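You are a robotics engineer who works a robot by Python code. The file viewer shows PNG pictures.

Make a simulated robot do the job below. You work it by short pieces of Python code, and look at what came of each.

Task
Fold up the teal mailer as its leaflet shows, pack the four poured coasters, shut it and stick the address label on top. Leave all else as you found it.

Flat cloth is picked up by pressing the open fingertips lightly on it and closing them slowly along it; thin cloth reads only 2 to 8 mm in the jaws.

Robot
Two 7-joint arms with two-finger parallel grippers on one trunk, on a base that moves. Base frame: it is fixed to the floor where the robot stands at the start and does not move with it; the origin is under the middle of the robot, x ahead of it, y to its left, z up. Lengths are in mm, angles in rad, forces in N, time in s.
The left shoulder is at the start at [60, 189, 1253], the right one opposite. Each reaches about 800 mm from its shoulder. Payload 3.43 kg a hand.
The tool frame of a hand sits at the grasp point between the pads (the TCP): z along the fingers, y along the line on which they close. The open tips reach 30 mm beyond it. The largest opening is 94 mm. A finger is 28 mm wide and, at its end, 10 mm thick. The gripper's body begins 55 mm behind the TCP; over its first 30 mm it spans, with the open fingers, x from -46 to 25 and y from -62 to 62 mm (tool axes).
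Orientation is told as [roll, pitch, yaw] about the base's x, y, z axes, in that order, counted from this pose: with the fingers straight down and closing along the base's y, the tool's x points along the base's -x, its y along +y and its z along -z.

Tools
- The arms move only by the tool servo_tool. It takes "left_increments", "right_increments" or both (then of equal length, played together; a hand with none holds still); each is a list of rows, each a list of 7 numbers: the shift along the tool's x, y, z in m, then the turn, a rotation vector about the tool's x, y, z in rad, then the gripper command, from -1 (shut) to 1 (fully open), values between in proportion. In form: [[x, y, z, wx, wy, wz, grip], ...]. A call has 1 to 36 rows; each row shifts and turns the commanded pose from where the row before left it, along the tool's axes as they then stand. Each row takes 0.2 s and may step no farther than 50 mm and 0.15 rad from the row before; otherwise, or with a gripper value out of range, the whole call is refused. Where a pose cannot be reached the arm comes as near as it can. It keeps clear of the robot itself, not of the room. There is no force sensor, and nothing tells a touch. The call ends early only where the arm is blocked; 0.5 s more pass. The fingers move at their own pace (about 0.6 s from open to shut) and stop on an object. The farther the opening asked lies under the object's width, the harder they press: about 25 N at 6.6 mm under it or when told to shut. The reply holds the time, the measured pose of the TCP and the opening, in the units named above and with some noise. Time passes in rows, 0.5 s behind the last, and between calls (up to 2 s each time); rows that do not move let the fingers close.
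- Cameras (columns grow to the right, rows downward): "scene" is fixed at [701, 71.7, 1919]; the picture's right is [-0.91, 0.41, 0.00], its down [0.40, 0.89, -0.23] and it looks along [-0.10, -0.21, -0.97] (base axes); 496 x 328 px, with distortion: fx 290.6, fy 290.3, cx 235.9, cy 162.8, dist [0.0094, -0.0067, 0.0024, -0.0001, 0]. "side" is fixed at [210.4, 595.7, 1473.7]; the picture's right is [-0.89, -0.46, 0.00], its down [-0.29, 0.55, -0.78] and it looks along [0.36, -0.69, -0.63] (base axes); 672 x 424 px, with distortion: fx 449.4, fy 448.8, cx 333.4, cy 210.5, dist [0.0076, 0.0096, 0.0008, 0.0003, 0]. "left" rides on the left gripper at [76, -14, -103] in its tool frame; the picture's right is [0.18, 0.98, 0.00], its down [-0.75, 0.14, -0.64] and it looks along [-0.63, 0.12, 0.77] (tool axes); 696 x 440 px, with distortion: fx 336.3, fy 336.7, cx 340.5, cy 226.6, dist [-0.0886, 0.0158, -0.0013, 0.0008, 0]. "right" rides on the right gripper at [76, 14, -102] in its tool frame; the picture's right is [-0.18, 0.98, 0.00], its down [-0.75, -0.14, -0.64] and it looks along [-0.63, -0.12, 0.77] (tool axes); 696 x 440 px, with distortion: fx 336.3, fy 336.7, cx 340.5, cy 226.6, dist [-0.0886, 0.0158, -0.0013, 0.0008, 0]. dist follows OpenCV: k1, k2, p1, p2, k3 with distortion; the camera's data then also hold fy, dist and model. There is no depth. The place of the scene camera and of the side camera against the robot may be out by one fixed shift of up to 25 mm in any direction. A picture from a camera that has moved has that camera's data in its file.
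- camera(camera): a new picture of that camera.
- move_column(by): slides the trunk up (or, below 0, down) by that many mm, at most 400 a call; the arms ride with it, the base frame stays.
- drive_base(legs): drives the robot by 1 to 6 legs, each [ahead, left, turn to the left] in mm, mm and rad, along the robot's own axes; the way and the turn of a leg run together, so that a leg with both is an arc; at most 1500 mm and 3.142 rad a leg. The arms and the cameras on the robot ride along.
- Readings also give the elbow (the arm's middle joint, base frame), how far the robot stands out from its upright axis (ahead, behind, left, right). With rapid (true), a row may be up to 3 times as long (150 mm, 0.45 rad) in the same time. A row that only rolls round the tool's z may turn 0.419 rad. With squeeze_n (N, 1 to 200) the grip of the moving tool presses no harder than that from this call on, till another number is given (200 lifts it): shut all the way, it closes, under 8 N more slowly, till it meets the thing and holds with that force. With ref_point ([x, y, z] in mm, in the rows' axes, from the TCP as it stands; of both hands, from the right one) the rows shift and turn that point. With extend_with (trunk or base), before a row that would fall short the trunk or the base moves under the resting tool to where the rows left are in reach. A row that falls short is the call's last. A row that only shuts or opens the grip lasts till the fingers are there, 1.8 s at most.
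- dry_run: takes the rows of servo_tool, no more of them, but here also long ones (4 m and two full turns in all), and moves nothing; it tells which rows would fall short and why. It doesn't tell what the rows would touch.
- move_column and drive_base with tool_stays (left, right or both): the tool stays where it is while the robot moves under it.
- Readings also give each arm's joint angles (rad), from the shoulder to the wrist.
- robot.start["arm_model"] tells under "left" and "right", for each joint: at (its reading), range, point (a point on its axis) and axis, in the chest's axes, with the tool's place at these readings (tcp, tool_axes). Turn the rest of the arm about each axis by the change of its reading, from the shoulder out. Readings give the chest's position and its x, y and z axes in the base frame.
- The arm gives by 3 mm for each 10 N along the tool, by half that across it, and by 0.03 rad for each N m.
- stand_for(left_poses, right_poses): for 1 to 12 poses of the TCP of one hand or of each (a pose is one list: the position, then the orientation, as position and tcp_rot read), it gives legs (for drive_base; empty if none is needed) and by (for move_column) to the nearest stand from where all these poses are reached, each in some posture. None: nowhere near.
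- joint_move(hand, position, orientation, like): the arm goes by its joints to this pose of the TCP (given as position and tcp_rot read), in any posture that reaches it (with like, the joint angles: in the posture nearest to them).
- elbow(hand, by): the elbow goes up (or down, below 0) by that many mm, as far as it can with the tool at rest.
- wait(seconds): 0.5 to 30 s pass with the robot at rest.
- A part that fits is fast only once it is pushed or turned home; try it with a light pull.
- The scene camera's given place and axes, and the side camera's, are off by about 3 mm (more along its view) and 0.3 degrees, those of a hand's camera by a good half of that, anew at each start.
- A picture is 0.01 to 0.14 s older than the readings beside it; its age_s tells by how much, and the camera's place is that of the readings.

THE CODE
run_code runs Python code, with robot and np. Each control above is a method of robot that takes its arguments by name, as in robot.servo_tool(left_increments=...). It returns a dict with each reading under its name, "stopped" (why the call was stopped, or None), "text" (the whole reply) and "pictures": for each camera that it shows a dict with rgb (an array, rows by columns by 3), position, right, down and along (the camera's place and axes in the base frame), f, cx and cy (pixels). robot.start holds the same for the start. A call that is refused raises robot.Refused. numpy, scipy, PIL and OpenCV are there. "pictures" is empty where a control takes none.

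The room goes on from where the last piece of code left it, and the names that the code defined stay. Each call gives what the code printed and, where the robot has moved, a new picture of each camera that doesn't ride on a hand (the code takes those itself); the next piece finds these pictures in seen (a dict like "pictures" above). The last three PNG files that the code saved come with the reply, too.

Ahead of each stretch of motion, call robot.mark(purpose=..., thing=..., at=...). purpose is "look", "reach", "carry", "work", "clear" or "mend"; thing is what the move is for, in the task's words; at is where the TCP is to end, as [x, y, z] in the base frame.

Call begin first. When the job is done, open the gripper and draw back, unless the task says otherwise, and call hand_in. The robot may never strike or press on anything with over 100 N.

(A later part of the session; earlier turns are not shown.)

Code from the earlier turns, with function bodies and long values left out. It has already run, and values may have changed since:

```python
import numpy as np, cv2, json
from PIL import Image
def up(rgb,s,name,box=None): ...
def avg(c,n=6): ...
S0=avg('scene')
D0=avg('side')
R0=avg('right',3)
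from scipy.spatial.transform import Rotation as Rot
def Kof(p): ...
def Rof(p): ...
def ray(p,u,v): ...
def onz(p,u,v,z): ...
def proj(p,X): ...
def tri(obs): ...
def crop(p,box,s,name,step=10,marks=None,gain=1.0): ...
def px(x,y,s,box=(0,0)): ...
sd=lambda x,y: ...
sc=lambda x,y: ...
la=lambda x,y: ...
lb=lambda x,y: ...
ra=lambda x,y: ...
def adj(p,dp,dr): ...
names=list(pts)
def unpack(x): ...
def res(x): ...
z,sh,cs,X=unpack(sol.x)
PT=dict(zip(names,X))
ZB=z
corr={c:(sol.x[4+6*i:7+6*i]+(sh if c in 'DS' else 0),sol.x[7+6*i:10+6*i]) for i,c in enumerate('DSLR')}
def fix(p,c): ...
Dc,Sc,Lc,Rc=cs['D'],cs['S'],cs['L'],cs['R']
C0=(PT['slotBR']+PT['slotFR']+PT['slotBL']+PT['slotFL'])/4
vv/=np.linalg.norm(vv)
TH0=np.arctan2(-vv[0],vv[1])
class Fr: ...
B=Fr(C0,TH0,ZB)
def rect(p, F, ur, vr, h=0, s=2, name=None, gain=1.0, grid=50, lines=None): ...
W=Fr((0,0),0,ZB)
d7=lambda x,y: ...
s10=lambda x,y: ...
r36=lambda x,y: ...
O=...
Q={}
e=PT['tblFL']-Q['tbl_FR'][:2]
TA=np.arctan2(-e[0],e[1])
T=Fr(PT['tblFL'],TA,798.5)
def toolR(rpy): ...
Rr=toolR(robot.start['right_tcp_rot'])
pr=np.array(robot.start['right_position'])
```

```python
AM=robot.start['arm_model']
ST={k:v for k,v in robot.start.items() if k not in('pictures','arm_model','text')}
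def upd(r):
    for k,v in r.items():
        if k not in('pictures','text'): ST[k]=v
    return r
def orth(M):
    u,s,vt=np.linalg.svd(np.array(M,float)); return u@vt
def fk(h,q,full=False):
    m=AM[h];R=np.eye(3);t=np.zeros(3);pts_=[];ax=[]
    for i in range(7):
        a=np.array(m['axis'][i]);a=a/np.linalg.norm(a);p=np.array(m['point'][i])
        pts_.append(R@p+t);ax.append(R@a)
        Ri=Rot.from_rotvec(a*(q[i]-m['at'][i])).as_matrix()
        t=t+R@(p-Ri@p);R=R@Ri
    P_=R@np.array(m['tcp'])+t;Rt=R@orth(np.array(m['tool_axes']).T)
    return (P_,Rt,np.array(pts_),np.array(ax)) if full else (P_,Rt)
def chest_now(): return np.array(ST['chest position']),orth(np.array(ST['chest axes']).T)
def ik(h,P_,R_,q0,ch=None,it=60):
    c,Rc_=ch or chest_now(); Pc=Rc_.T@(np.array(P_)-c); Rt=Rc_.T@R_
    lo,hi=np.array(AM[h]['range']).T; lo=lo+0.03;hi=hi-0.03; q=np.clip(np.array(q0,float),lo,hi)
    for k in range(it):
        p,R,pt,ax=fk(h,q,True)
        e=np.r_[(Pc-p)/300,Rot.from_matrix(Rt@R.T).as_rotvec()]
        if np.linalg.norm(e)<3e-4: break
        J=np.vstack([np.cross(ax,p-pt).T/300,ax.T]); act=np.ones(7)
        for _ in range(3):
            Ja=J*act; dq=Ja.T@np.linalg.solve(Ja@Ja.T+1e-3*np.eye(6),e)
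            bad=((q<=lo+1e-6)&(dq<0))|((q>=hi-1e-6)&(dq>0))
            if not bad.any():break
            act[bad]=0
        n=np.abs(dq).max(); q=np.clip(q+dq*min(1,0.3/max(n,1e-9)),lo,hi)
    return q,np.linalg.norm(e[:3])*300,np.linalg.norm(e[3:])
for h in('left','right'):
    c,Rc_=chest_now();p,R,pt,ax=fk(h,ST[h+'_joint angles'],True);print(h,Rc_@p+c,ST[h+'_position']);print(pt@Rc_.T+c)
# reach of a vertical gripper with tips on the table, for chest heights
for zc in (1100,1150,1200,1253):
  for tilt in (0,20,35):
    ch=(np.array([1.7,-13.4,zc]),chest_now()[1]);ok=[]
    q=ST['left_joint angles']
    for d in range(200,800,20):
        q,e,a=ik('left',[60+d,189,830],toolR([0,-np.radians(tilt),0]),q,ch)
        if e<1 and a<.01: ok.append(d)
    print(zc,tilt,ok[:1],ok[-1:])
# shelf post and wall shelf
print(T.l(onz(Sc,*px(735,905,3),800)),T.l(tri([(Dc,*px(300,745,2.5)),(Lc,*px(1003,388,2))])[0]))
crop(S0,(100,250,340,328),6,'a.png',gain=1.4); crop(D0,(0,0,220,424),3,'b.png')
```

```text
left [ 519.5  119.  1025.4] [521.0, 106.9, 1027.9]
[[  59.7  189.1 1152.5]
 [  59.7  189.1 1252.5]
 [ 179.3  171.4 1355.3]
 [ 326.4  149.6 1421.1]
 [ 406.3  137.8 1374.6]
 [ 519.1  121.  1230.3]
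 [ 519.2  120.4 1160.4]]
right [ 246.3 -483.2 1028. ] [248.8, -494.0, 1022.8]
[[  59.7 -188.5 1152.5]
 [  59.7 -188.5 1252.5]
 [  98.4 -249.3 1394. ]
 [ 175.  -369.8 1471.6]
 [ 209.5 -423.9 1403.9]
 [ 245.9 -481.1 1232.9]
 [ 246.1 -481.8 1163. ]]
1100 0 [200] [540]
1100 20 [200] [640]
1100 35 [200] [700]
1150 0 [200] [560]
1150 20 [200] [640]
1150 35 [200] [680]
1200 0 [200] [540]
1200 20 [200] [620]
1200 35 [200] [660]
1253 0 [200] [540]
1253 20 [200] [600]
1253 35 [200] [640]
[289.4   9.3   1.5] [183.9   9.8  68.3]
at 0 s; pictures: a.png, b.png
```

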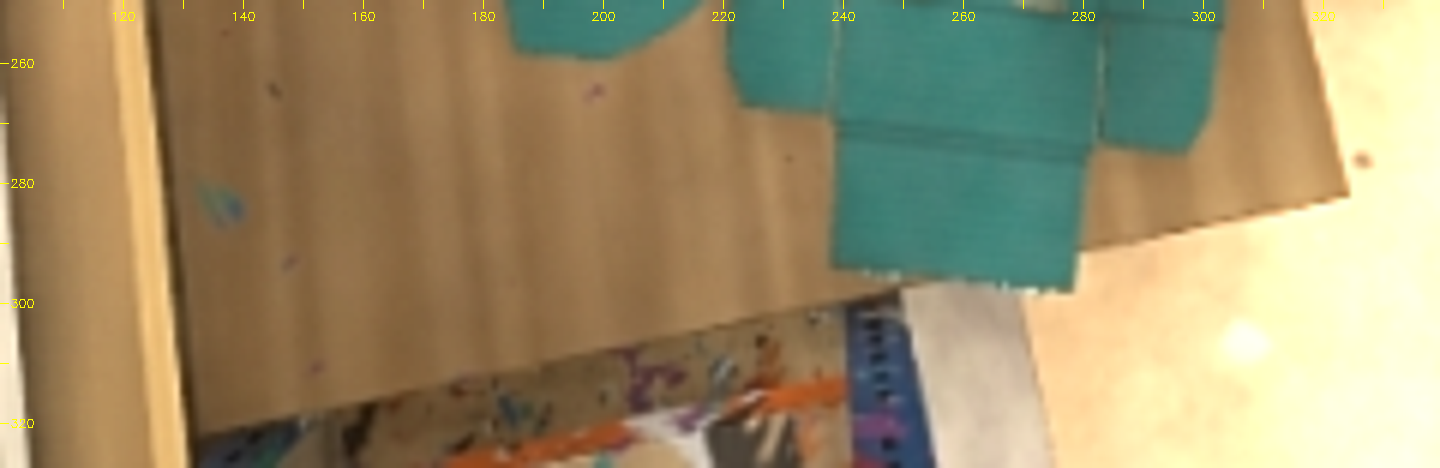

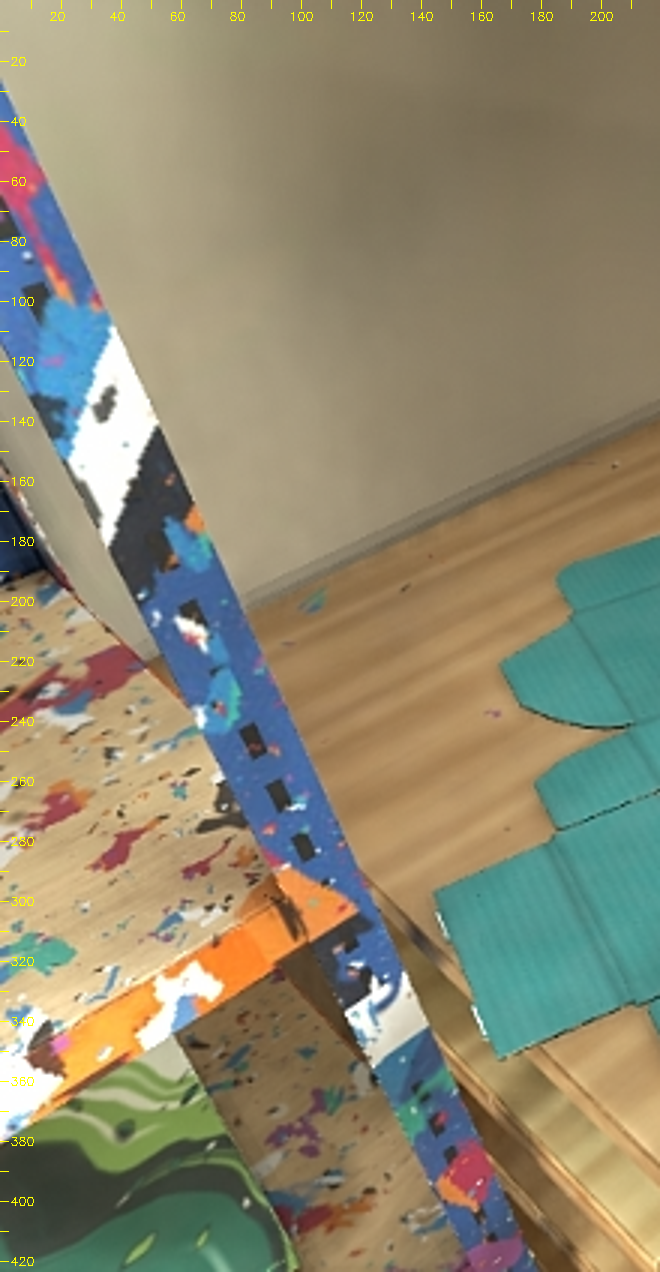

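```python
# put the arm model into true chest axes (its points are the untilted ones)
import copy
AM=copy.deepcopy(robot.start['arm_model']); c0_=np.array(robot.start['chest position']);R0_=orth(np.array(robot.start['chest axes']).T)
for h in AM:
    m=AM[h]; f=lambda p:(R0_@np.array(p)+c0_-[0,0,1253.5])
    m['point']=[f(p) for p in m['point']]; m['tcp']=f(m['tcp']); m['axis']=[R0_@np.array(a) for a in m['axis']]; m['tool_axes']=[R0_@np.array(a) for a in m['tool_axes']]
    c,Rc_=chest_now();print(Rc_@fk(h,ST[h+'_joint angles'])[0]+c,ST[h+'_position'])
print('base corner',tri([(Dc,*px(1150,995,2.5)),(Sc,*px(903,455,3))]))
for z in (250,300,350): print(z,onz(Sc,*px(895,490,3),z),onz(Sc,*px(930,580,3),z),onz(Dc,*px(1110,1055,2.5),z))
print('leg',T.l(tri([(Dc,*px(1152,795,2.5)),(Rc,*px(590,30,2))])[0]))
def Rz(a): return Rot.from_euler('z',a).as_matrix()
def Rx(a): return Rot.from_euler('x',a).as_matrix()
def Ry(a): return Rot.from_euler('y',a).as_matrix()
rad=np.radians; DOWN=np.diag([-1.,1,-1])
def ori(F,yaw=0,lean=0,side=0):
    # lean>0: fingers point ahead (+u); side>0: fingers point left (+v); yaw about the tool's own axis first
    return F.R@Rx(rad(side))@Ry(-rad(lean))@Rz(rad(yaw))@DOWN
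ch=(T.w([-258,-350,455]),T.R)
B1=Fr(T.w([110,-275,0]),TA-rad(40),800)
q=ST['right_joint angles']
for nm,p,R in [('edge',[322,-70,30],ori(B1,90))]+[(a,[77+223.5*np.cos(rad(a)),-70,65+223.5*np.sin(rad(a))],ori(B1,90,max(0,a-90))) for a in (0,30,60,90,110,125)]:
    q,e,a=ik('right',B1.w(p),R,q,ch);print(nm,np.round(q,2).tolist(),round(e,1),round(a,3))
q=ST['left_joint angles']
for F in (B,B1):
    q,e,a=ik('left',F.w([-10,25,32]),ori(F,0,40),q,ch);print(np.round(q,2).tolist(),e,a)
```

```text
[ 520.9  108.1 1025.8] [521.0, 106.9, 1027.9]
[ 247.6 -494.1 1022.3] [248.8, -494.0, 1022.8]
base corner (array([ 181.5, -178.5,  230.6]), [23.1, 23.1])
250 [ 213.8 -132.5  250. ] [233.8  50.6 250. ] [220.1 -62.2 250. ]
300 [ 228.6 -126.2  300. ] [248.   51.4 300. ] [219.7 -34.7 300. ]
350 [ 243.5 -119.9  350. ] [262.2  52.1 350. ] [219.3  -7.2 350. ]
leg [   32.7 -1014.8  -796.5]
edge [-0.01, 1.48, 0.13, 0.86, 0.0, 0.67, -0.87] 0.0 0.0
0 [-0.03, 1.29, 0.21, 1.05, 0.0, 0.6, -0.84] 0.0 0.0
30 [-0.08, 0.91, 0.26, 1.35, 0.0, 0.63, -0.8] 0.0 0.0
60 [-0.21, 0.57, 0.3, 1.64, 0.0, 0.63, -0.66] 0.0 0.0
90 [-0.46, 0.35, 0.34, 1.87, 0.0, 0.58, -0.41] 0.0 0.0
110 [-0.88, 0.28, 0.5, 1.91, -0.68, 0.57, 0.61] 0.0 0.0
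125 [-1.17, 0.4, 0.6, 1.76, -0.87, 0.8, 1.06] 0.0 0.0
[-0.13, 1.09, 0.7, 1.67, -0.12, -1.02, -0.06] 0.0007723799178411907 2.2023889359812395e-06
[-0.02, 1.09, 0.73, 1.71, -0.49, -1.02, -0.28] 0.002362457891584615 8.304502980895556e-06
at 0 s; pictures: none, as the robot has not moved
```

```python
CMD={};GR={'left':1.0,'right':1.0}
def meas(h): return np.array(ST[h+'_position'],float),toolR(ST[h+'_tcp_rot'])
def sync(h=None):
    for k in ([h] if h else ['left','right']): CMD[k]=meas(k)
def drive_to(xy,hd,**kw):
    x,y,t=ST['robot x, y, heading']; d=Rz(-t)[:2,:2]@(np.array(xy[:2])-[x,y]); w=hd-t
    V=np.eye(2) if abs(w)<1e-6 else np.array([[np.sin(w),-(1-np.cos(w))],[1-np.cos(w),np.sin(w)]])/w
    a=np.linalg.solve(V,d); r=upd(robot.drive_base(legs=[[float(a[0]),float(a[1]),float(w)]],**kw)); return r
robot.mark(purpose='reach',thing='teal mailer',at=T.w([266,-243,229]).tolist())
r=drive_to(T.w([-260,-350,0]),TA); print(r['text']); sync()
print(T.l([*ST['robot x, y, heading'][:2],0]))
def cam(c,n=1):
    return fix(avg(c,n),c)
D1=cam('side',4); L1=cam('left'); R1=cam('right')
crop(D1,(250,0,420,140),8,'a.png',step=0); up(L1['rgb'],2,'b.png')
```

```text
t: 1.9
left_position: [689.3, 60.8, 1026.6]
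left_tcp_rot: [0.001, 0.002, -0.234]
left_opening: 93.9
left_joint angles: [-0.147, 0.866, 0.073, 1.532, 0.014, 0.668, 0.136]
left_elbow: [509.1, 144.4, 1423.9]
right_position: [283.6, -461.5, 1024.7]
right_tcp_rot: [0.001, 0.0, -0.234]
right_opening: 93.9
right_joint angles: [1.004, 0.471, 0.387, 1.906, -0.01, 0.37, -0.995]
right_elbow: [240.2, -324.2, 1471.0]
trunk travel left (down, up): [-825.0, 165.0]
robot x, y, heading: [158.5, 75.0, -0.235]
stands out: [570.0, 254.0, 255.0, 556.0]
chest position: [156.2, 63.5, 1253.8]
chest axes: [[0.9726, -0.2324, -0.0028], [0.2324, 0.9726, 0.0104], [0.0003, -0.0108, 0.9999]]
[-254.1 -352.9 -798.5]
at 2 s; pictures: scene, side, a.png, b.png
```

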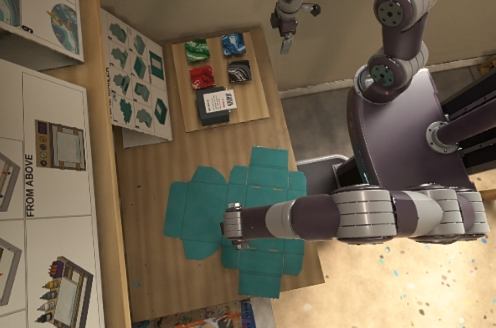

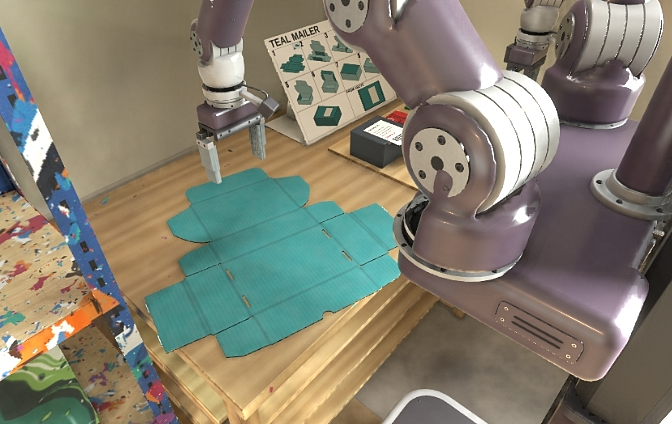

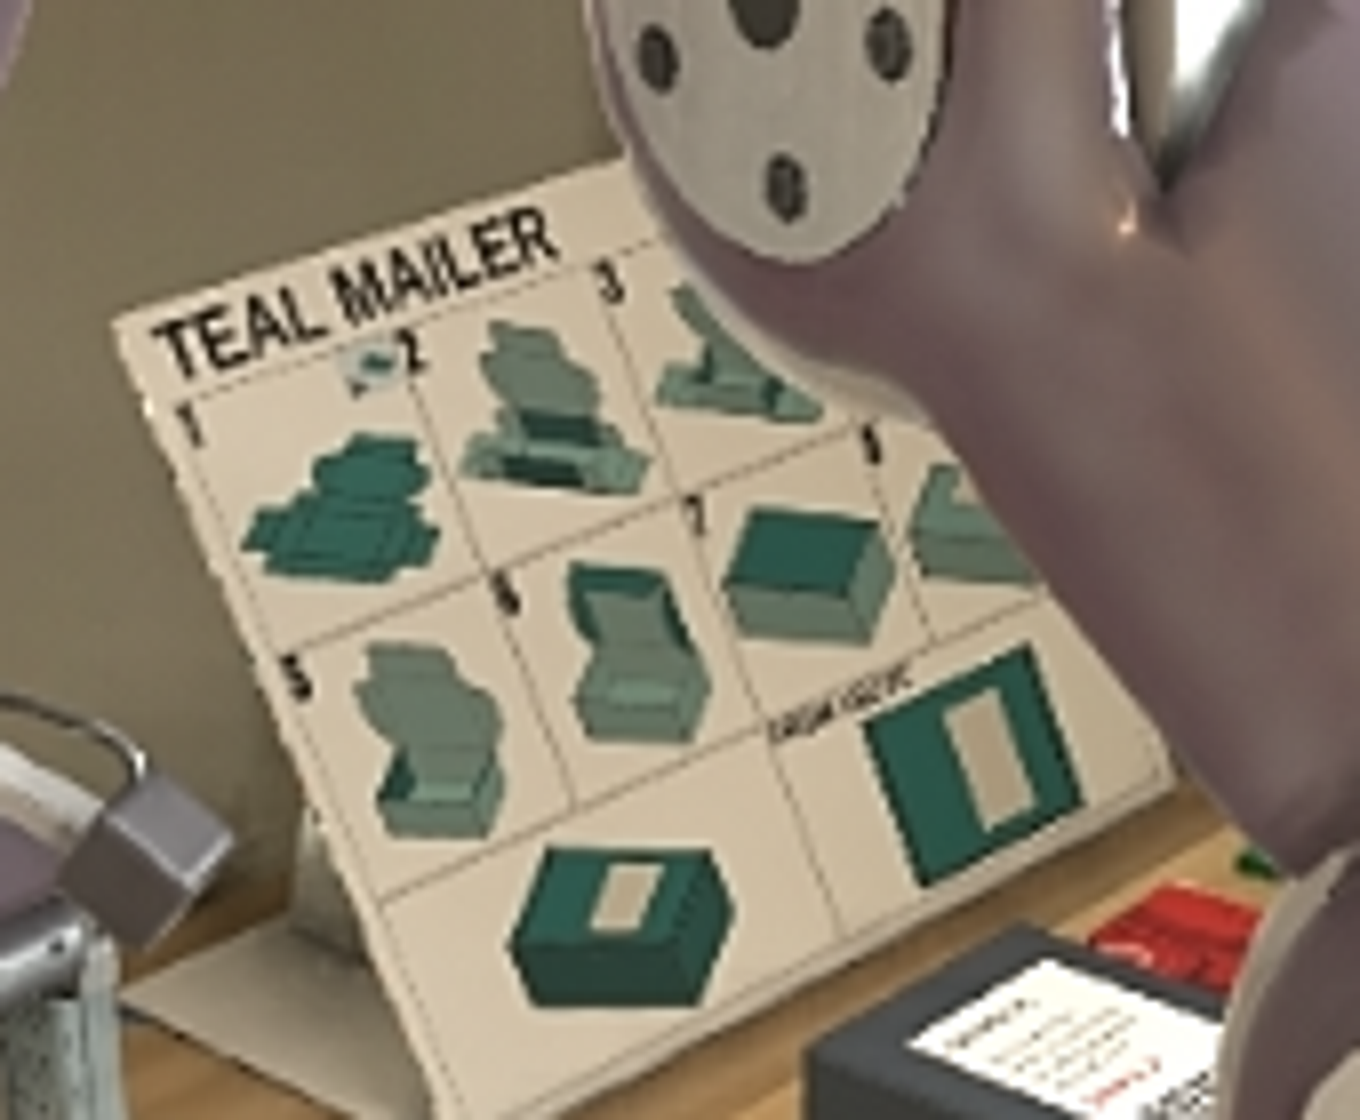

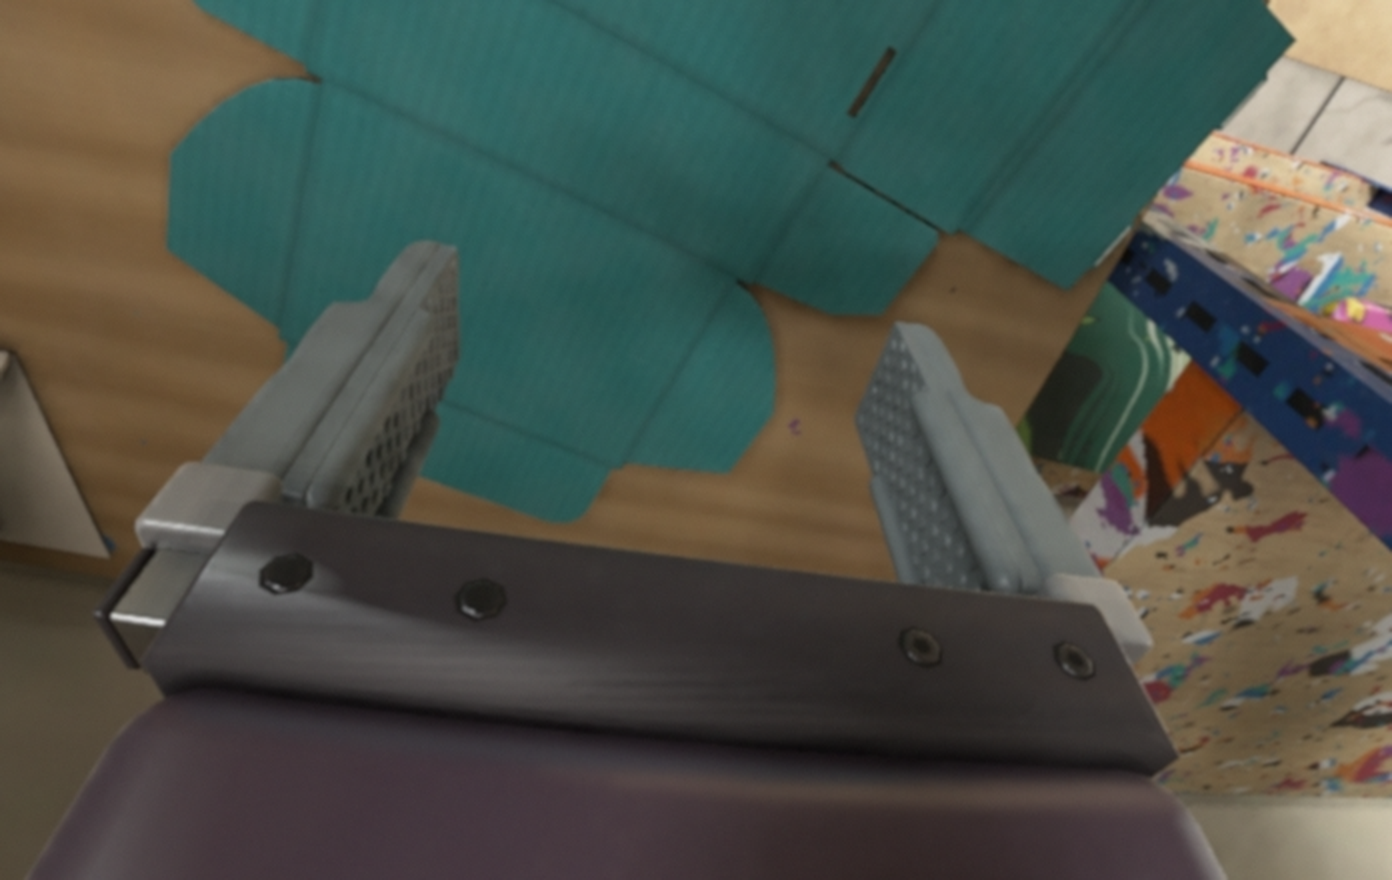

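```python
from scipy.spatial.transform import Slerp
def g_of(mm): return float(np.clip(mm/47.-1,-1,1))
def build(h,wps,v=40,w=0.12,blend=0.0,ease=True):
    # wps: (pos,R[,grip[,speed]]) -> function of s in 0..1, and the number of rows it needs
    Pn=[CMD[h][0]];Rn=[CMD[h][1]];G=[GR[h]];cost=[0.]
    for wp in wps:
        p=np.array(wp[0],float);R=wp[1] if wp[1] is not None else Rn[-1];g=wp[2] if len(wp)>2 and wp[2] is not None else G[-1]
        vv_=wp[3] if len(wp)>3 else v
        c=max(np.linalg.norm(p-Pn[-1])/vv_,Rot.from_matrix(Rn[-1].T@R).magnitude()/w,abs(g-G[-1])/0.6,1e-4)
        Pn.append(p);Rn.append(R);G.append(g);cost.append(cost[-1]+c)
    cost=np.array(cost);Pn=np.array(Pn);sl=Slerp(cost,Rot.from_matrix(Rn));L=cost[-1]
    def f(s):
        t=s*L; b=min(blend,t,L-t); ts=np.clip(t+np.linspace(-b,b,9),0,L)
        p=np.stack([np.interp(ts,cost,Pn[:,i]) for i in range(3)],1).mean(0)
        return p,sl(ts).mean().as_matrix(),float(np.interp(t,cost,G))
    return f,L
def timing(L,ease=True):
    if not ease or L<1.5: n=max(1,int(np.ceil(L-1e-6))); return np.arange(1,n+1)/n
    n=int(np.ceil(L+1)); sp=np.ones(n); sp[0]=sp[-1]=0.5; return np.cumsum(sp)/sp.sum()
def to_rows(h,poses):
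    p,R=CMD[h];rows=[]
    for p2,R2,g in poses:
        rows.append([*map(float,R.T@(p2-p)/1000),*map(float,Rot.from_matrix(R.T@R2).as_rotvec()),float(g)]);p,R=p2,R2
    return rows
def plan(left=None,right=None,v=40,w=0.12,blend=0.0,ease=True,hold=0):
    fs={h:build(h,wp,v,w,blend) for h,wp in(('left',left),('right',right)) if wp}
    ss=timing(max(L for f,L in fs.values()),ease)
    return {h:[f(s) for s in ss]+[f(1.)]*hold for h,(f,L) in fs.items()}
def dry(pl):
    n=len(next(iter(pl.values()))); idx=list(range(n)) if n<=36 else sorted(set(np.linspace(0,n-1,36).round().astype(int)))
    r=robot.dry_run(**{h+'_increments':to_rows(h,[pl[h][i] for i in idx]) for h in pl}); print(n,'rows; dry:',r['text']); return r
def err(h):
    p,R=meas(h); return p-CMD[h][0],Rot.from_matrix(R@CMD[h][1].T).as_rotvec()*1000
def run(pl,quiet=False,**kw):
    n=len(next(iter(pl.values())));k=int(np.ceil(n/36));m=int(np.ceil(n/k))
    for i in range(0,n,m):
        r=upd(robot.servo_tool(**{h+'_increments':to_rows(h,pl[h][i:i+m]) for h in pl},**kw))
        for h in pl: CMD[h]=pl[h][i:i+m][-1][:2];GR[h]=pl[h][i:i+m][-1][2]
        if r['stopped']: print('STOPPED',r['stopped']);print(r['text']);return r
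    if not quiet:
        for h in('left','right'): print(h,'err',*err(h),'open',ST[h+'_opening'],'q',np.round(ST[h+'_joint angles'],2).tolist())
    return r
RH=ori(B,0,40)
pl=plan(left=[(B.w([10,25,130]),ori(B,0,25)),(B.w([-15,25,38]),RH)],blend=2)
dry(pl)
```

```text
8 rows; dry: left hand would fall short: row 5, 7, 8 (row 5: joint 3 at its end (1 is at the shoulder); short by 10.0 mm and 0.035 rad; another posture of the arm reaches the last pose; with extend_with the robot looks for a place from which the rows are in reach)
at 2 s; pictures: scene, side
```

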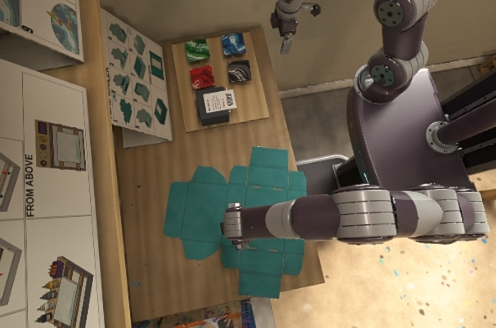

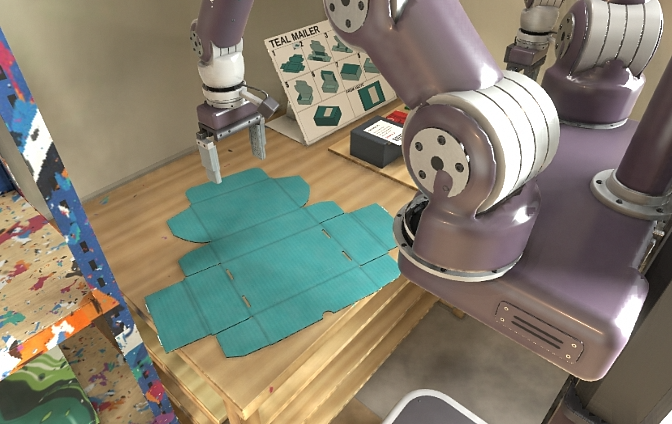

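```python
for lean in (40,30,20,0):
  for v,w in ((40,.12),(20,.06)):
    print(lean,v,end=' ')
    r=dry(plan(left=[(B.w([10,25,130]),ori(B,0,lean*.6)),(B.w([-15,25,38]),ori(B,0,lean))],blend=2,v=v,w=w))
print({k:v for k,v in r.items() if k!='pictures'})
```

```text
40 40 8 rows; dry: left hand would fall short: row 5, 7, 8 (row 5: joint 3 at its end (1 is at the shoulder); short by 8.0 mm and 0.035 rad; another posture of the arm reaches the last pose; with extend_with the robot looks for a place from which the rows are in reach)
40 20 15 rows; dry: left hand would fall short: row 10, 13 (row 10: joint 3 at its end (1 is at the shoulder); short by 15.0 mm and 0.052 rad; another posture of the arm reaches the last pose; with extend_with the robot looks for a place from which the rows are in reach)
30 40 7 rows; dry: left hand would fall short: row 5, 7 (row 5: joint 3 at its end (1 is at the shoulder); short by 11.0 mm and 0.035 rad; another posture of the arm reaches the last pose; with extend_with the robot looks for a place from which the rows are in reach)
30 20 13 rows; dry: left hand would fall short: row 9 (row 9: joint 3 at its end (1 is at the shoulder); short by 5.0 mm and 0.017 rad; another posture of the arm reaches the last pose; with extend_with the robot looks for a place from which the rows are in reach)
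20 40 7 rows; dry: left hand would fall short: row 6 (row 6: joint 3 at its end (1 is at the shoulder); short by 9.0 mm and 0.017 rad; another posture of the arm reaches the last pose; with extend_with the robot looks for a place from which the rows are in reach)
20 20 13 rows; dry: left hand would fall short: row 12 (row 12: joint 3 at its end (1 is at the shoulder); short by 16.0 mm and 0.017 rad; another posture of the arm reaches the last pose; with extend_with the robot looks for a place from which the rows are in reach)
0 40 7 rows; dry: every row is in reach
0 20 13 rows; dry: every row is in reach
{'stopped': None, 'text': 'every row is in reach', 'every row is in reach': ''}
at 2 s; pictures: scene, side
```

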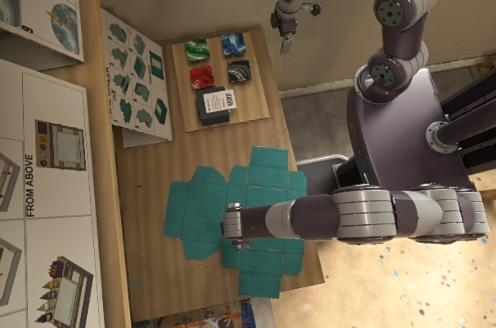

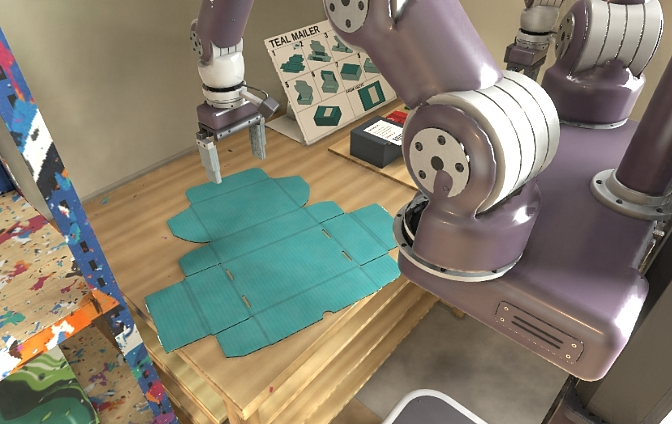

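```python
def shiftz(wps,dz): return [(np.array(w[0])+[0,0,dz],*w[1:]) for w in wps]
def tuck_path(F,v=-70,over=120):
    wp=[(F.w([300,v,150]),ori(F,90)),(F.w([322,v,30]),ori(F,90))]
    for a in range(0,over+1,15): wp.append((F.w([77+223.5*np.cos(rad(a)),v,65+223.5*np.sin(rad(a))]),ori(F,90,max(0,a-90))))
    return wp
for dz in (0,60,100,140,180):
    L=[(B.w([10,25,110]),ori(B,0,25)),(B.w([-15,25,32]),ori(B,0,40)),(B1.w([-15,25,32]),ori(B1,0,40))]
    print(dz,end=' L ');dry(plan(left=shiftz(L,dz),blend=1,v=25,w=.08))
    sv=CMD['left']
    print(dz,end=' R ');dry(plan(right=shiftz(tuck_path(B1),dz),blend=1))
print(robot.stand_for(left_poses=[[*B.w([-15,25,32]),0,-rad(40),B.th]]))
```

```text
0 L 16 rows; dry: left hand would fall short: row 7, 9, 11 (row 7: joint 3 at its end (1 is at the shoulder); short by 10.0 mm and 0.035 rad; another posture of the arm reaches the last pose; with extend_with the robot looks for a place from which the rows are in reach)
0 R 30 rows; dry: every row is in reach
60 L 16 rows; dry: left hand would fall short: row 8, 11 (row 8: joint 3 at its end (1 is at the shoulder); short by 19.0 mm and 0.07 rad; another posture of the arm reaches the last pose; with extend_with the robot looks for a place from which the rows are in reach)
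60 R 30 rows; dry: right hand would fall short: row 29, 30 (row 29: the arm would meet the other arm; short by 12.0 mm and 0.052 rad; the last pose is in reach with the trunk moved by 100.0 mm; with extend_with the robot looks for a place from which the rows are in reach)
100 L 16 rows; dry: left hand would fall short: row 8, 11 (row 8: joint 3 at its end (1 is at the shoulder); short by 8.0 mm and 0.035 rad; another posture of the arm reaches the last pose; with extend_with the robot looks for a place from which the rows are in reach)
100 R 30 rows; dry: right hand would fall short: row 29, 30 (row 29: the arm would meet the other arm; short by 24.0 mm and 0.105 rad; the last pose is in reach with the trunk moved by 150.0 mm; with extend_with the robot looks for a place from which the rows are in reach)
140 L 16 rows; dry: left hand would fall short: row 8 (row 8: joint 2 at its end (1 is at the shoulder); short by 3.0 mm and 0.017 rad; another posture of the arm reaches the last pose; with extend_with the robot looks for a place from which the rows are in reach)
140 R 30 rows; dry: right hand would fall short: row 23, 29, 30 (row 23: joint 3, 6 at its end (1 is at the shoulder); short by 31.0 mm and 0.017 rad; the last pose is in reach with the trunk moved by 150.0 mm; with extend_with the robot looks for a place from which the rows are in reach)
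180 L 16 rows; dry: left hand would fall short: row 9 (row 9: joint 2 at its end (1 is at the shoulder); short by 24.0 mm and 0.07 rad; another posture of the arm reaches the last pose; with extend_with the robot looks for a place from which the rows are in reach)
180 R 30 rows; dry: right hand would fall short: row 20, 21, 22, 30 (row 20: joint 3, 6 at its end (1 is at the shoulder); short by 29.0 mm and 0.017 rad; the last pose is in reach with the trunk moved by -200.0 mm; with extend_with the robot looks for a place from which the rows are in reach)
{'stopped': None, 'text': 'legs: []\nby: 0.0', 'legs': [], 'by': 0.0, 'pictures': {}}
at 2 s; pictures: scene, side
```

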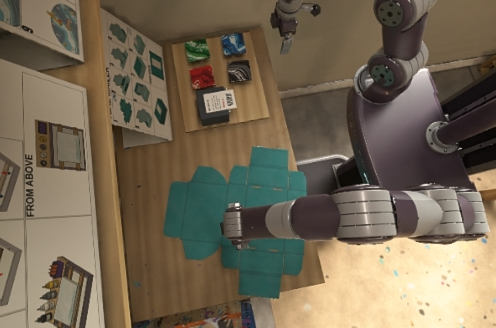

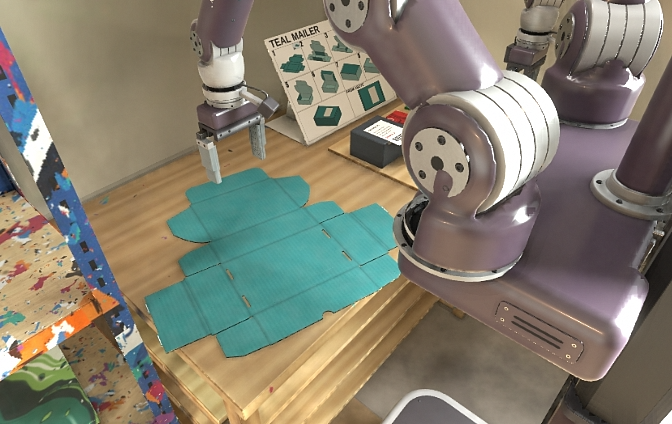

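```python
robot.mark(purpose='reach',thing='teal mailer (hold its floor)',at=B.w([-15,25,32]).tolist())
pl=plan(left=[(B.w([10,25,110]),ori(B,0,25)),(B.w([-15,25,40]),ori(B,0,40))],blend=1.5,v=35,w=.1)
n=len(pl['left']);print(n)
r=run({'left':pl['left'][:4]}); print(ST['left_elbow'],ST['chest position'])
dry({'left':pl['left'][4:]})
L2=cam('left')
```

```text
9
left err [-5.5  0.4 -0.9] [5.6 1.1 3.8] open 93.9 q [-0.15, 0.78, 0.32, 1.87, -0.25, -0.12, 0.22]
right err [-1.   0.5 -0.7] [ 0.7 -1.2  0. ] open 93.9 q [1.0, 0.47, 0.39, 1.9, -0.01, 0.37, -1.0]
[508.5, 148.9, 1408.2] [154.0, 63.7, 1253.4]
5 rows; dry: every row is in reach
at 4 s; pictures: scene, side
```

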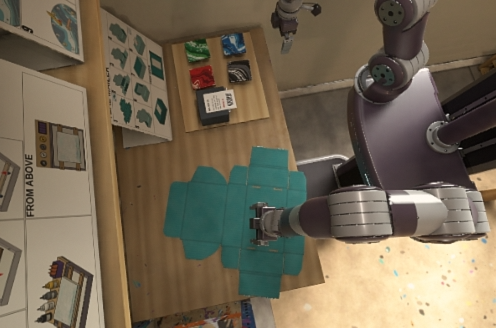

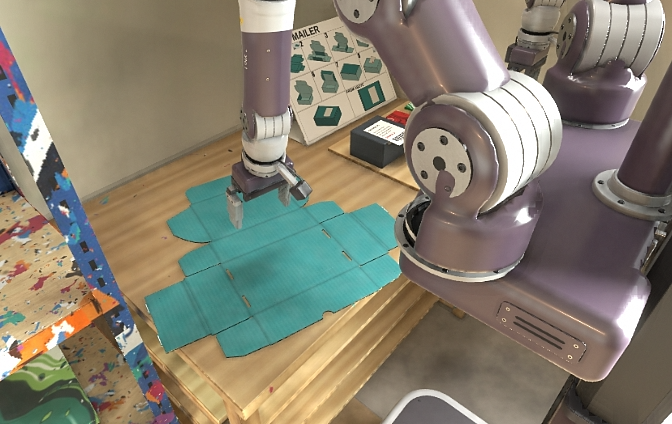

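```python
for i in range(3):
    r=upd(robot.wait(seconds=0.5)); print(ST['t'],err('left'),err('right'),ST['chest position'],ST['robot x, y, heading'])
L2=cam('left')
def outline(F):
    ls=[]
    for s in(1,-1):
        ls+=[[(77,s*118),(-77,s*118)],[(78.5,s*118),(78.5,s*192),(73,s*198.5),(70.5,s*270),(-70.5,s*270),(-73,s*198.5),(-78.5,s*192),(-78.5,s*118)],
             [(150.5,s*107),(300.5,s*107),(300.5,s*103),(355,s*103),(369,s*88)],[(152,s*108),(215,s*171.5),(271,s*171.5),(295,s*107)]]
        for t in(1,-1): ls+=[[(t*80,s*115),(t*80,s*188),(t*132,s*188),(t*146,s*163),(t*149,s*115),(t*80,s*115)],[(t*25,s*110),(t*56,s*110),(t*56,s*114.5),(t*25,s*114.5),(t*25,s*110)]]
    ls+=[[(u,-w),(u,w)] for u,w in((-151,115),(-77,115),(77,115),(150.5,107),(300.5,103),(369,88))]
    return ls
rect(L2,B,(-160,380),(-300,300),s=2,name='a.png',gain=1.5,lines=outline(B));
```

```text
4.0 (array([-1.4,  0.8,  0.7]), array([ 3.6, -5.7, -2.9])) (array([-0.9,  0.7, -0.6]), array([ 0.7, -1.2,  0. ])) [154.7, 63.4, 1252.0] [158.4, 75.0, -0.235]
4.5 (array([-1.4,  0.8,  0.7]), array([ 3.6, -5.7, -2.9])) (array([-1. ,  0.6, -0.6]), array([ 0.7, -1.2,  0. ])) [154.7, 63.4, 1252.0] [158.4, 75.0, -0.235]
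5.1 (array([-1.4,  0.8,  0.7]), array([ 3.6, -5.7, -2.9])) (array([-1. ,  0.6, -0.7]), array([ 0.7, -1.2,  0. ])) [154.7, 63.3, 1252.0] [158.4, 75.0, -0.235]
at 5 s; pictures: scene, side, a.png
```

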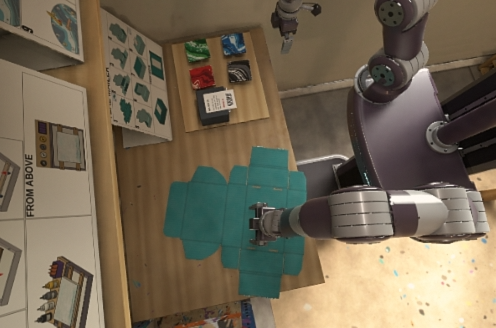

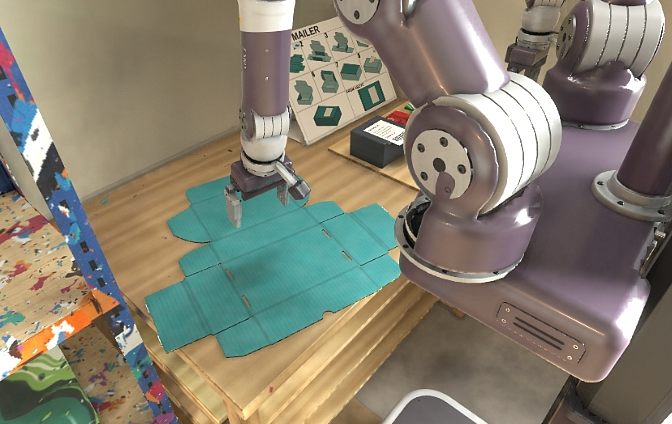

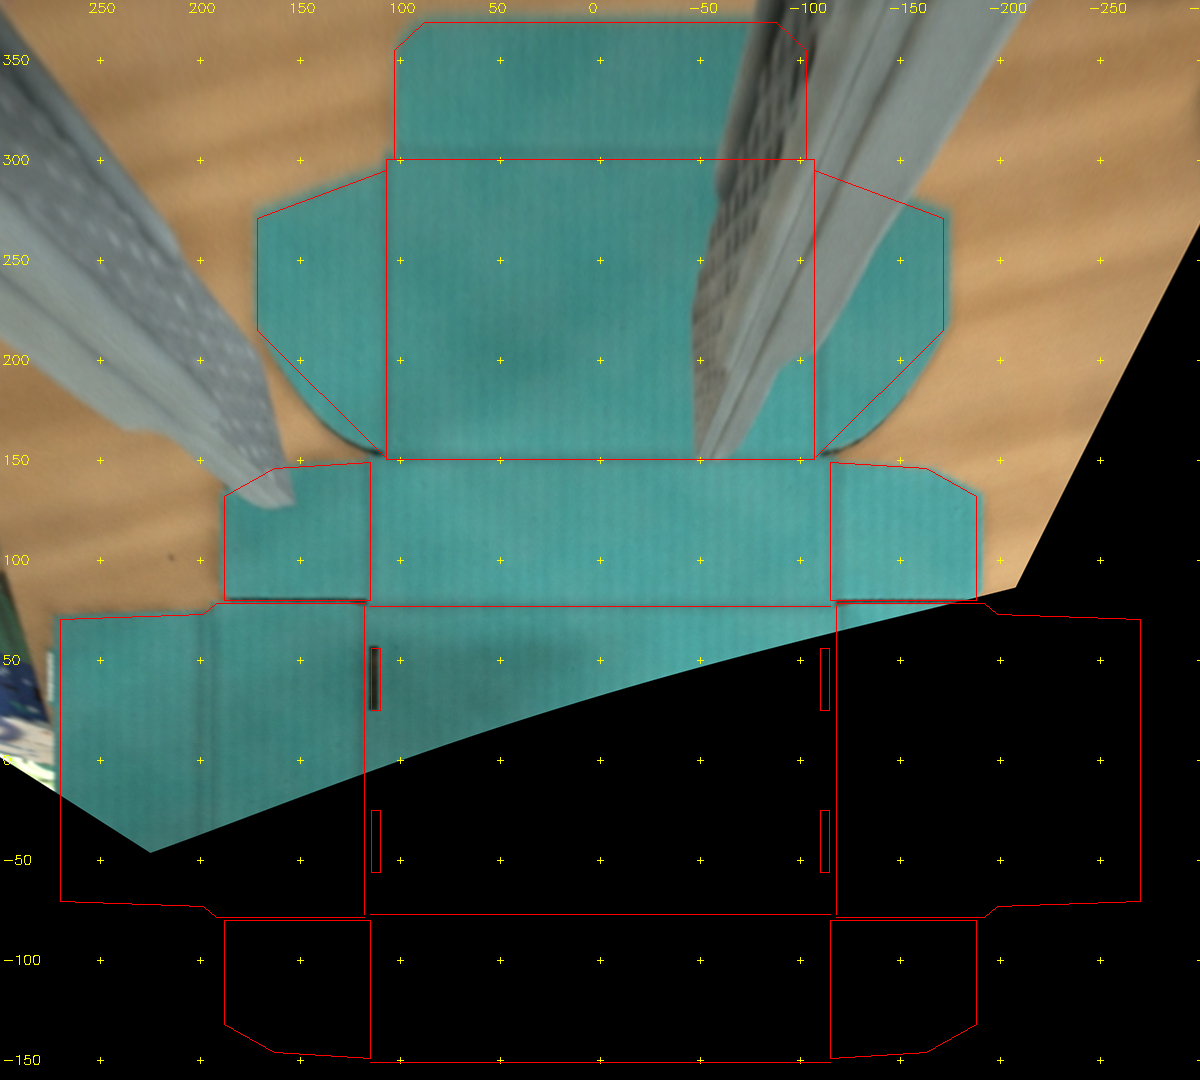

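```python
def settle(s=0.5,hs=('left','right')):
    upd(robot.wait(seconds=s))
    for h in hs: print(' settled',h,'err',*err(h),'open',ST[h+'_opening'])
r=run({'left':pl['left'][4:]}); settle(hs=['left']); L3=cam('left')
print(B.l(meas('left')[0]))
r=run(plan(left=[(B.w([-15,25,33]),None)],v=4),quiet=True); settle(hs=['left']);print(B.l(meas('left')[0]))
up(L3['rgb'],2,'a.png')
```

```text
left err [-0.5  3.  -1.4] [ 0.7 -0.3 -0.7] open 93.9 q [-0.07, 1.08, 0.7, 1.72, -0.18, -1.06, -0.08]
right err [-1.   0.7 -0.6] [ 0.7 -1.2  0. ] open 93.9 q [1.0, 0.47, 0.39, 1.91, -0.01, 0.37, -1.0]
 settled left err [-0.5  2.9 -1.4] [ 0.7 -0.3 -0.7] open 93.9
[-16.9  27.3  38.6]
 settled left err [-1.5  1.4  1. ] [-1.6 -1.2 -2. ] open 93.8
[-17.   25.5  34. ]
at 9 s; pictures: scene, side, a.png
```

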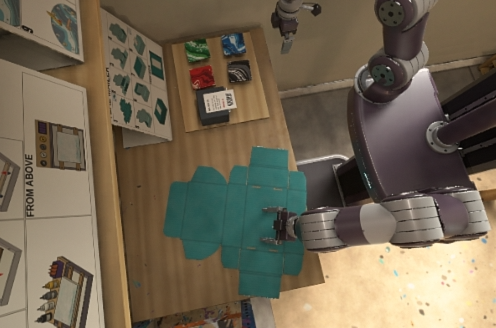

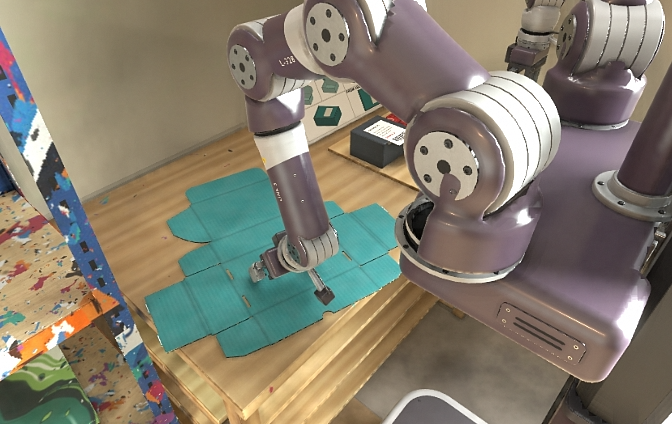

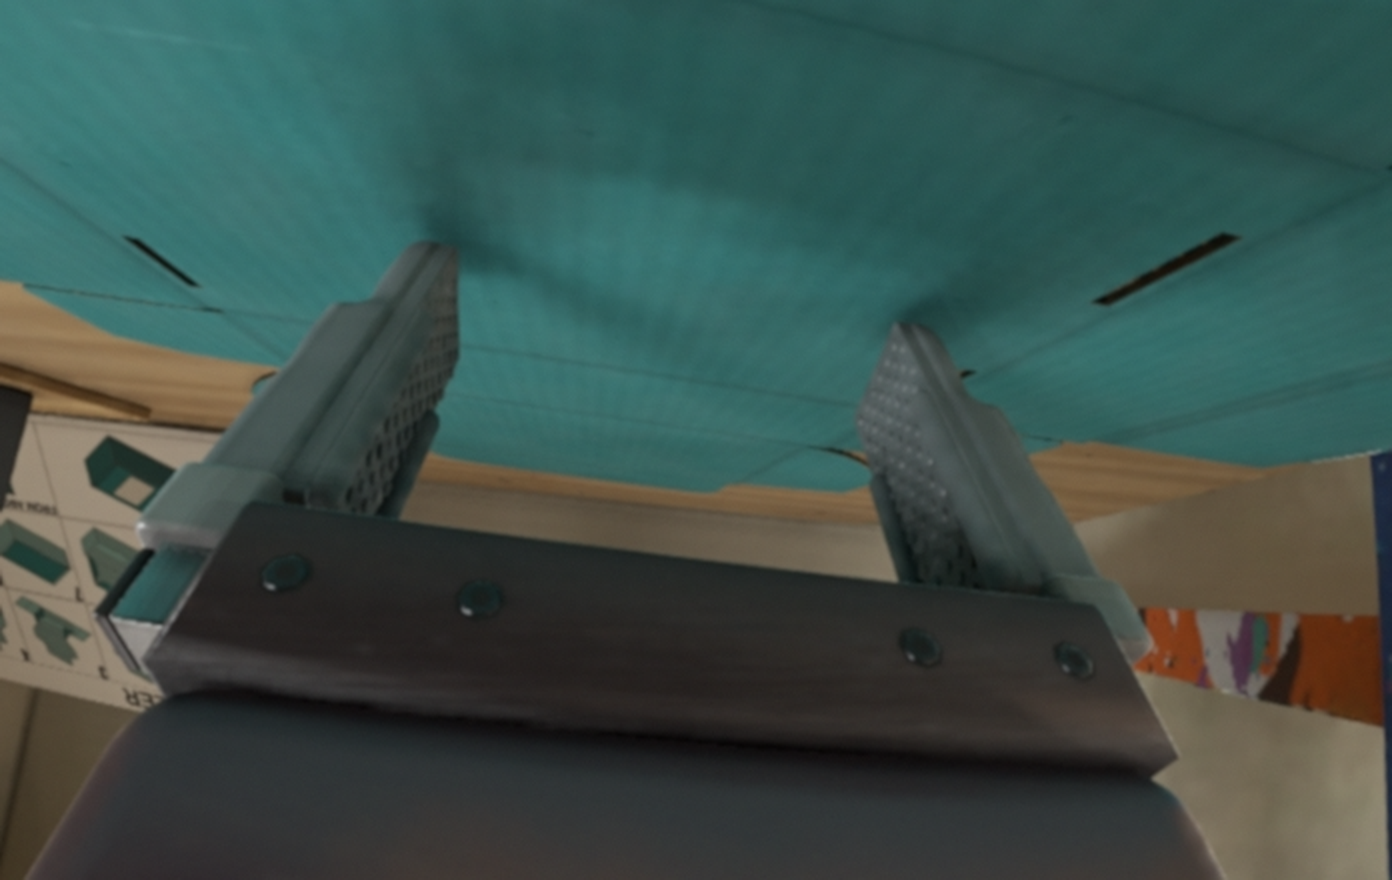

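```python
robot.mark(purpose='work',thing='teal mailer (hold its floor)',at=B.w([-15,25,30]).tolist())
L4=cam('left')
r=run(plan(left=[(B.w([-15,25,30]),None)],v=4),quiet=True); settle(hs=['left']);print(B.l(meas('left')[0]),ST['chest position'],ST['chest axes'])
L5=cam('left')
Image.fromarray(np.vstack([np.array(Image.fromarray(p['rgb']).crop((120,60,640,220)).resize((1300,400),Image.BICUBIC)) for p in(L3,L4,L5)])).save('a.png')
```

```text
settled left err [-1.7  1.5  3.7] [ -6.5 -11.1  -1.4] open 93.8
[-17.2  25.5  33.7] [152.6, 63.8, 1252.7] [[0.9726, -0.2325, -0.0001], [0.2325, 0.9725, 0.0113], [-0.0025, -0.0111, 0.9999]]
at 10 s; pictures: scene, side, a.png
```

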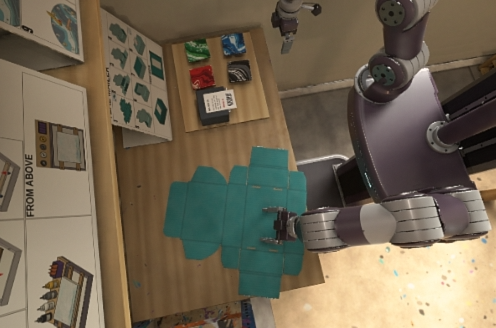

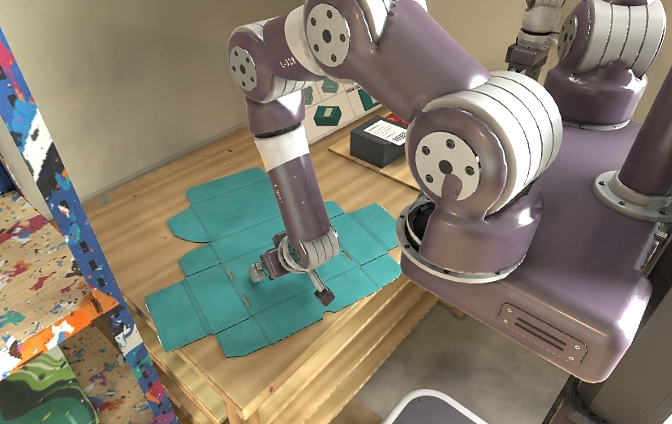

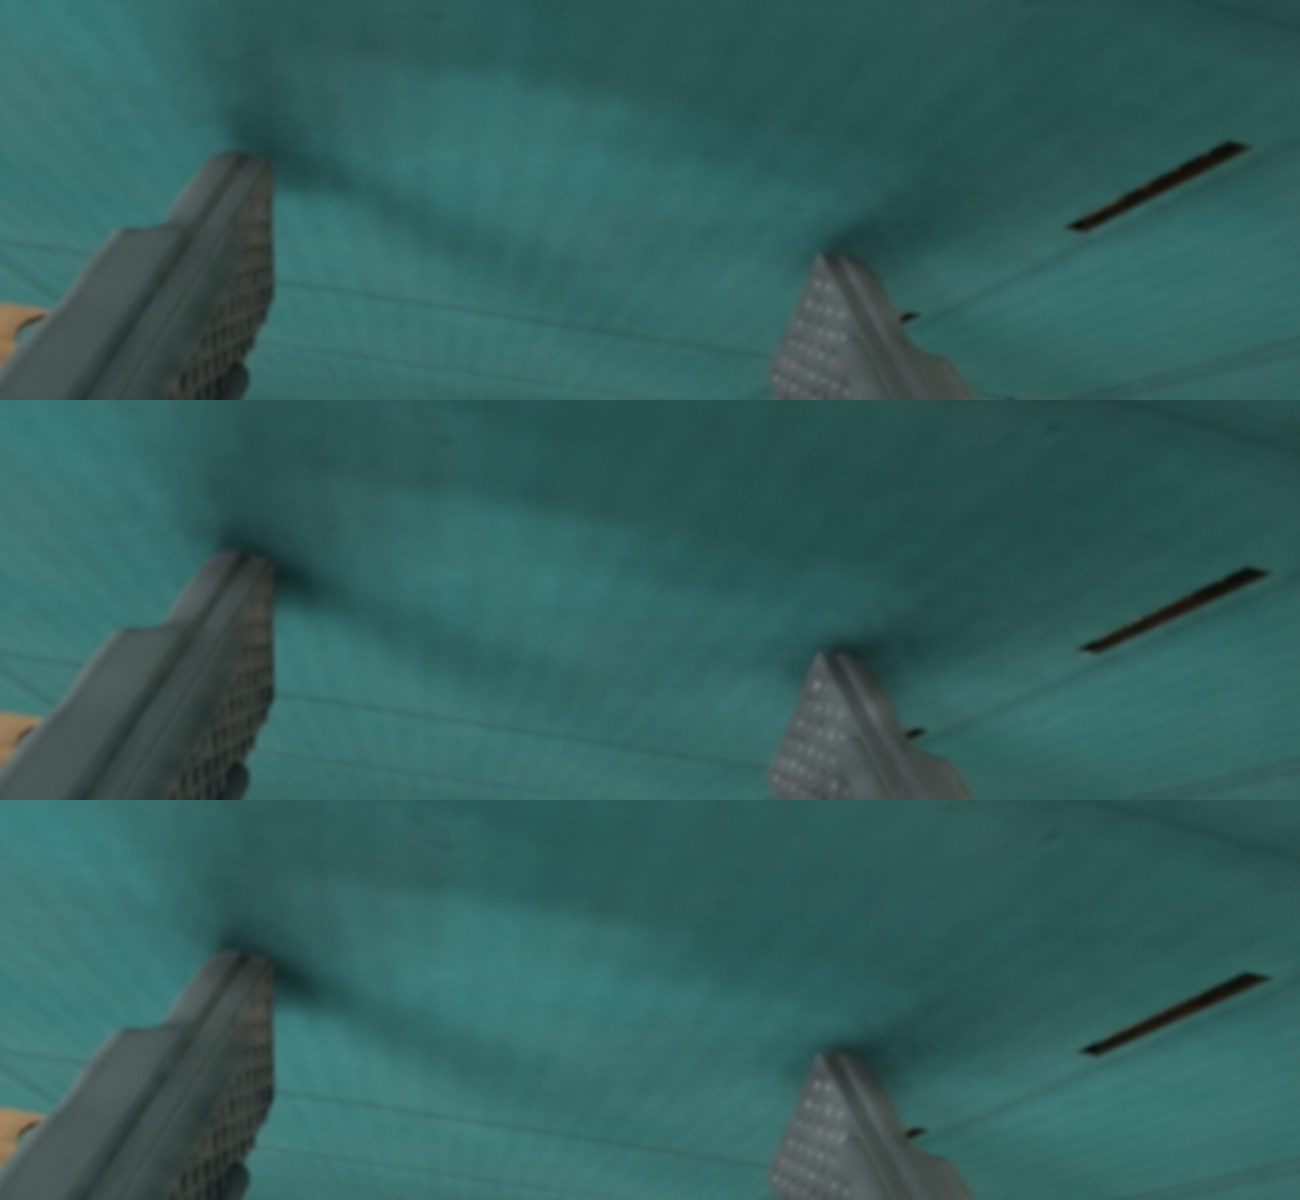

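```python
B1=Fr(T.w([110,-275,0]),TA-rad(40),ZB)
def between(Fa,Fb,s): return Fr(Fa.c+(Fb.c-Fa.c)*s,Fa.th+(Fb.th-Fa.th)*s,Fa.c[2])
robot.mark(purpose='work',thing='teal mailer (turn the blank, lid within reach)',at=B1.w([-15,25,30]).tolist())
Lw=[(between(B,B1,s).w([-15,25,30.5]),ori(between(B,B1,s),0,40)) for s in np.linspace(.2,1,5)]
Rw=[(T.w([170,-660,205]),ori(T,28)),(B1.w([322,-65,110]),ori(B1,90))]
pl=plan(left=Lw,right=Rw,blend=2,v=40,w=.1)
r=dry(pl)
if 'every row' in r['text']:
    run(pl); settle()
    R2=cam('right',2);L6=cam('left',2);S1=cam('scene',4);D2=cam('side',4)
    rect(S1,B1,(-200,420),(-320,320),h=2,s=1.5,name='a.png',gain=1.3,lines=outline(B1)); up(R2['rgb'],2,'b.png')
```

```text
13 rows; dry: every row is in reach
left err [2.1 0.8 4.4] [-11.5  -9.5  11.2] open 93.1 q [0.06, 1.1, 0.73, 1.73, -0.54, -1.06, -0.32]
right err [-3.6 -0.2  0.5] [ 1.4  4.8 -2.3] open 93.9 q [-0.04, 1.19, 0.18, 1.09, -0.02, 0.68, -0.82]
 settled left err [0.9 1.4 4.4] [ -9.3 -10.7  12.1] open 93.2
 settled right err [-2.8 -0.6  0.9] [ 0.   0.  -5.3] open 93.9
at 13 s; pictures: scene, side, a.png, b.png
```

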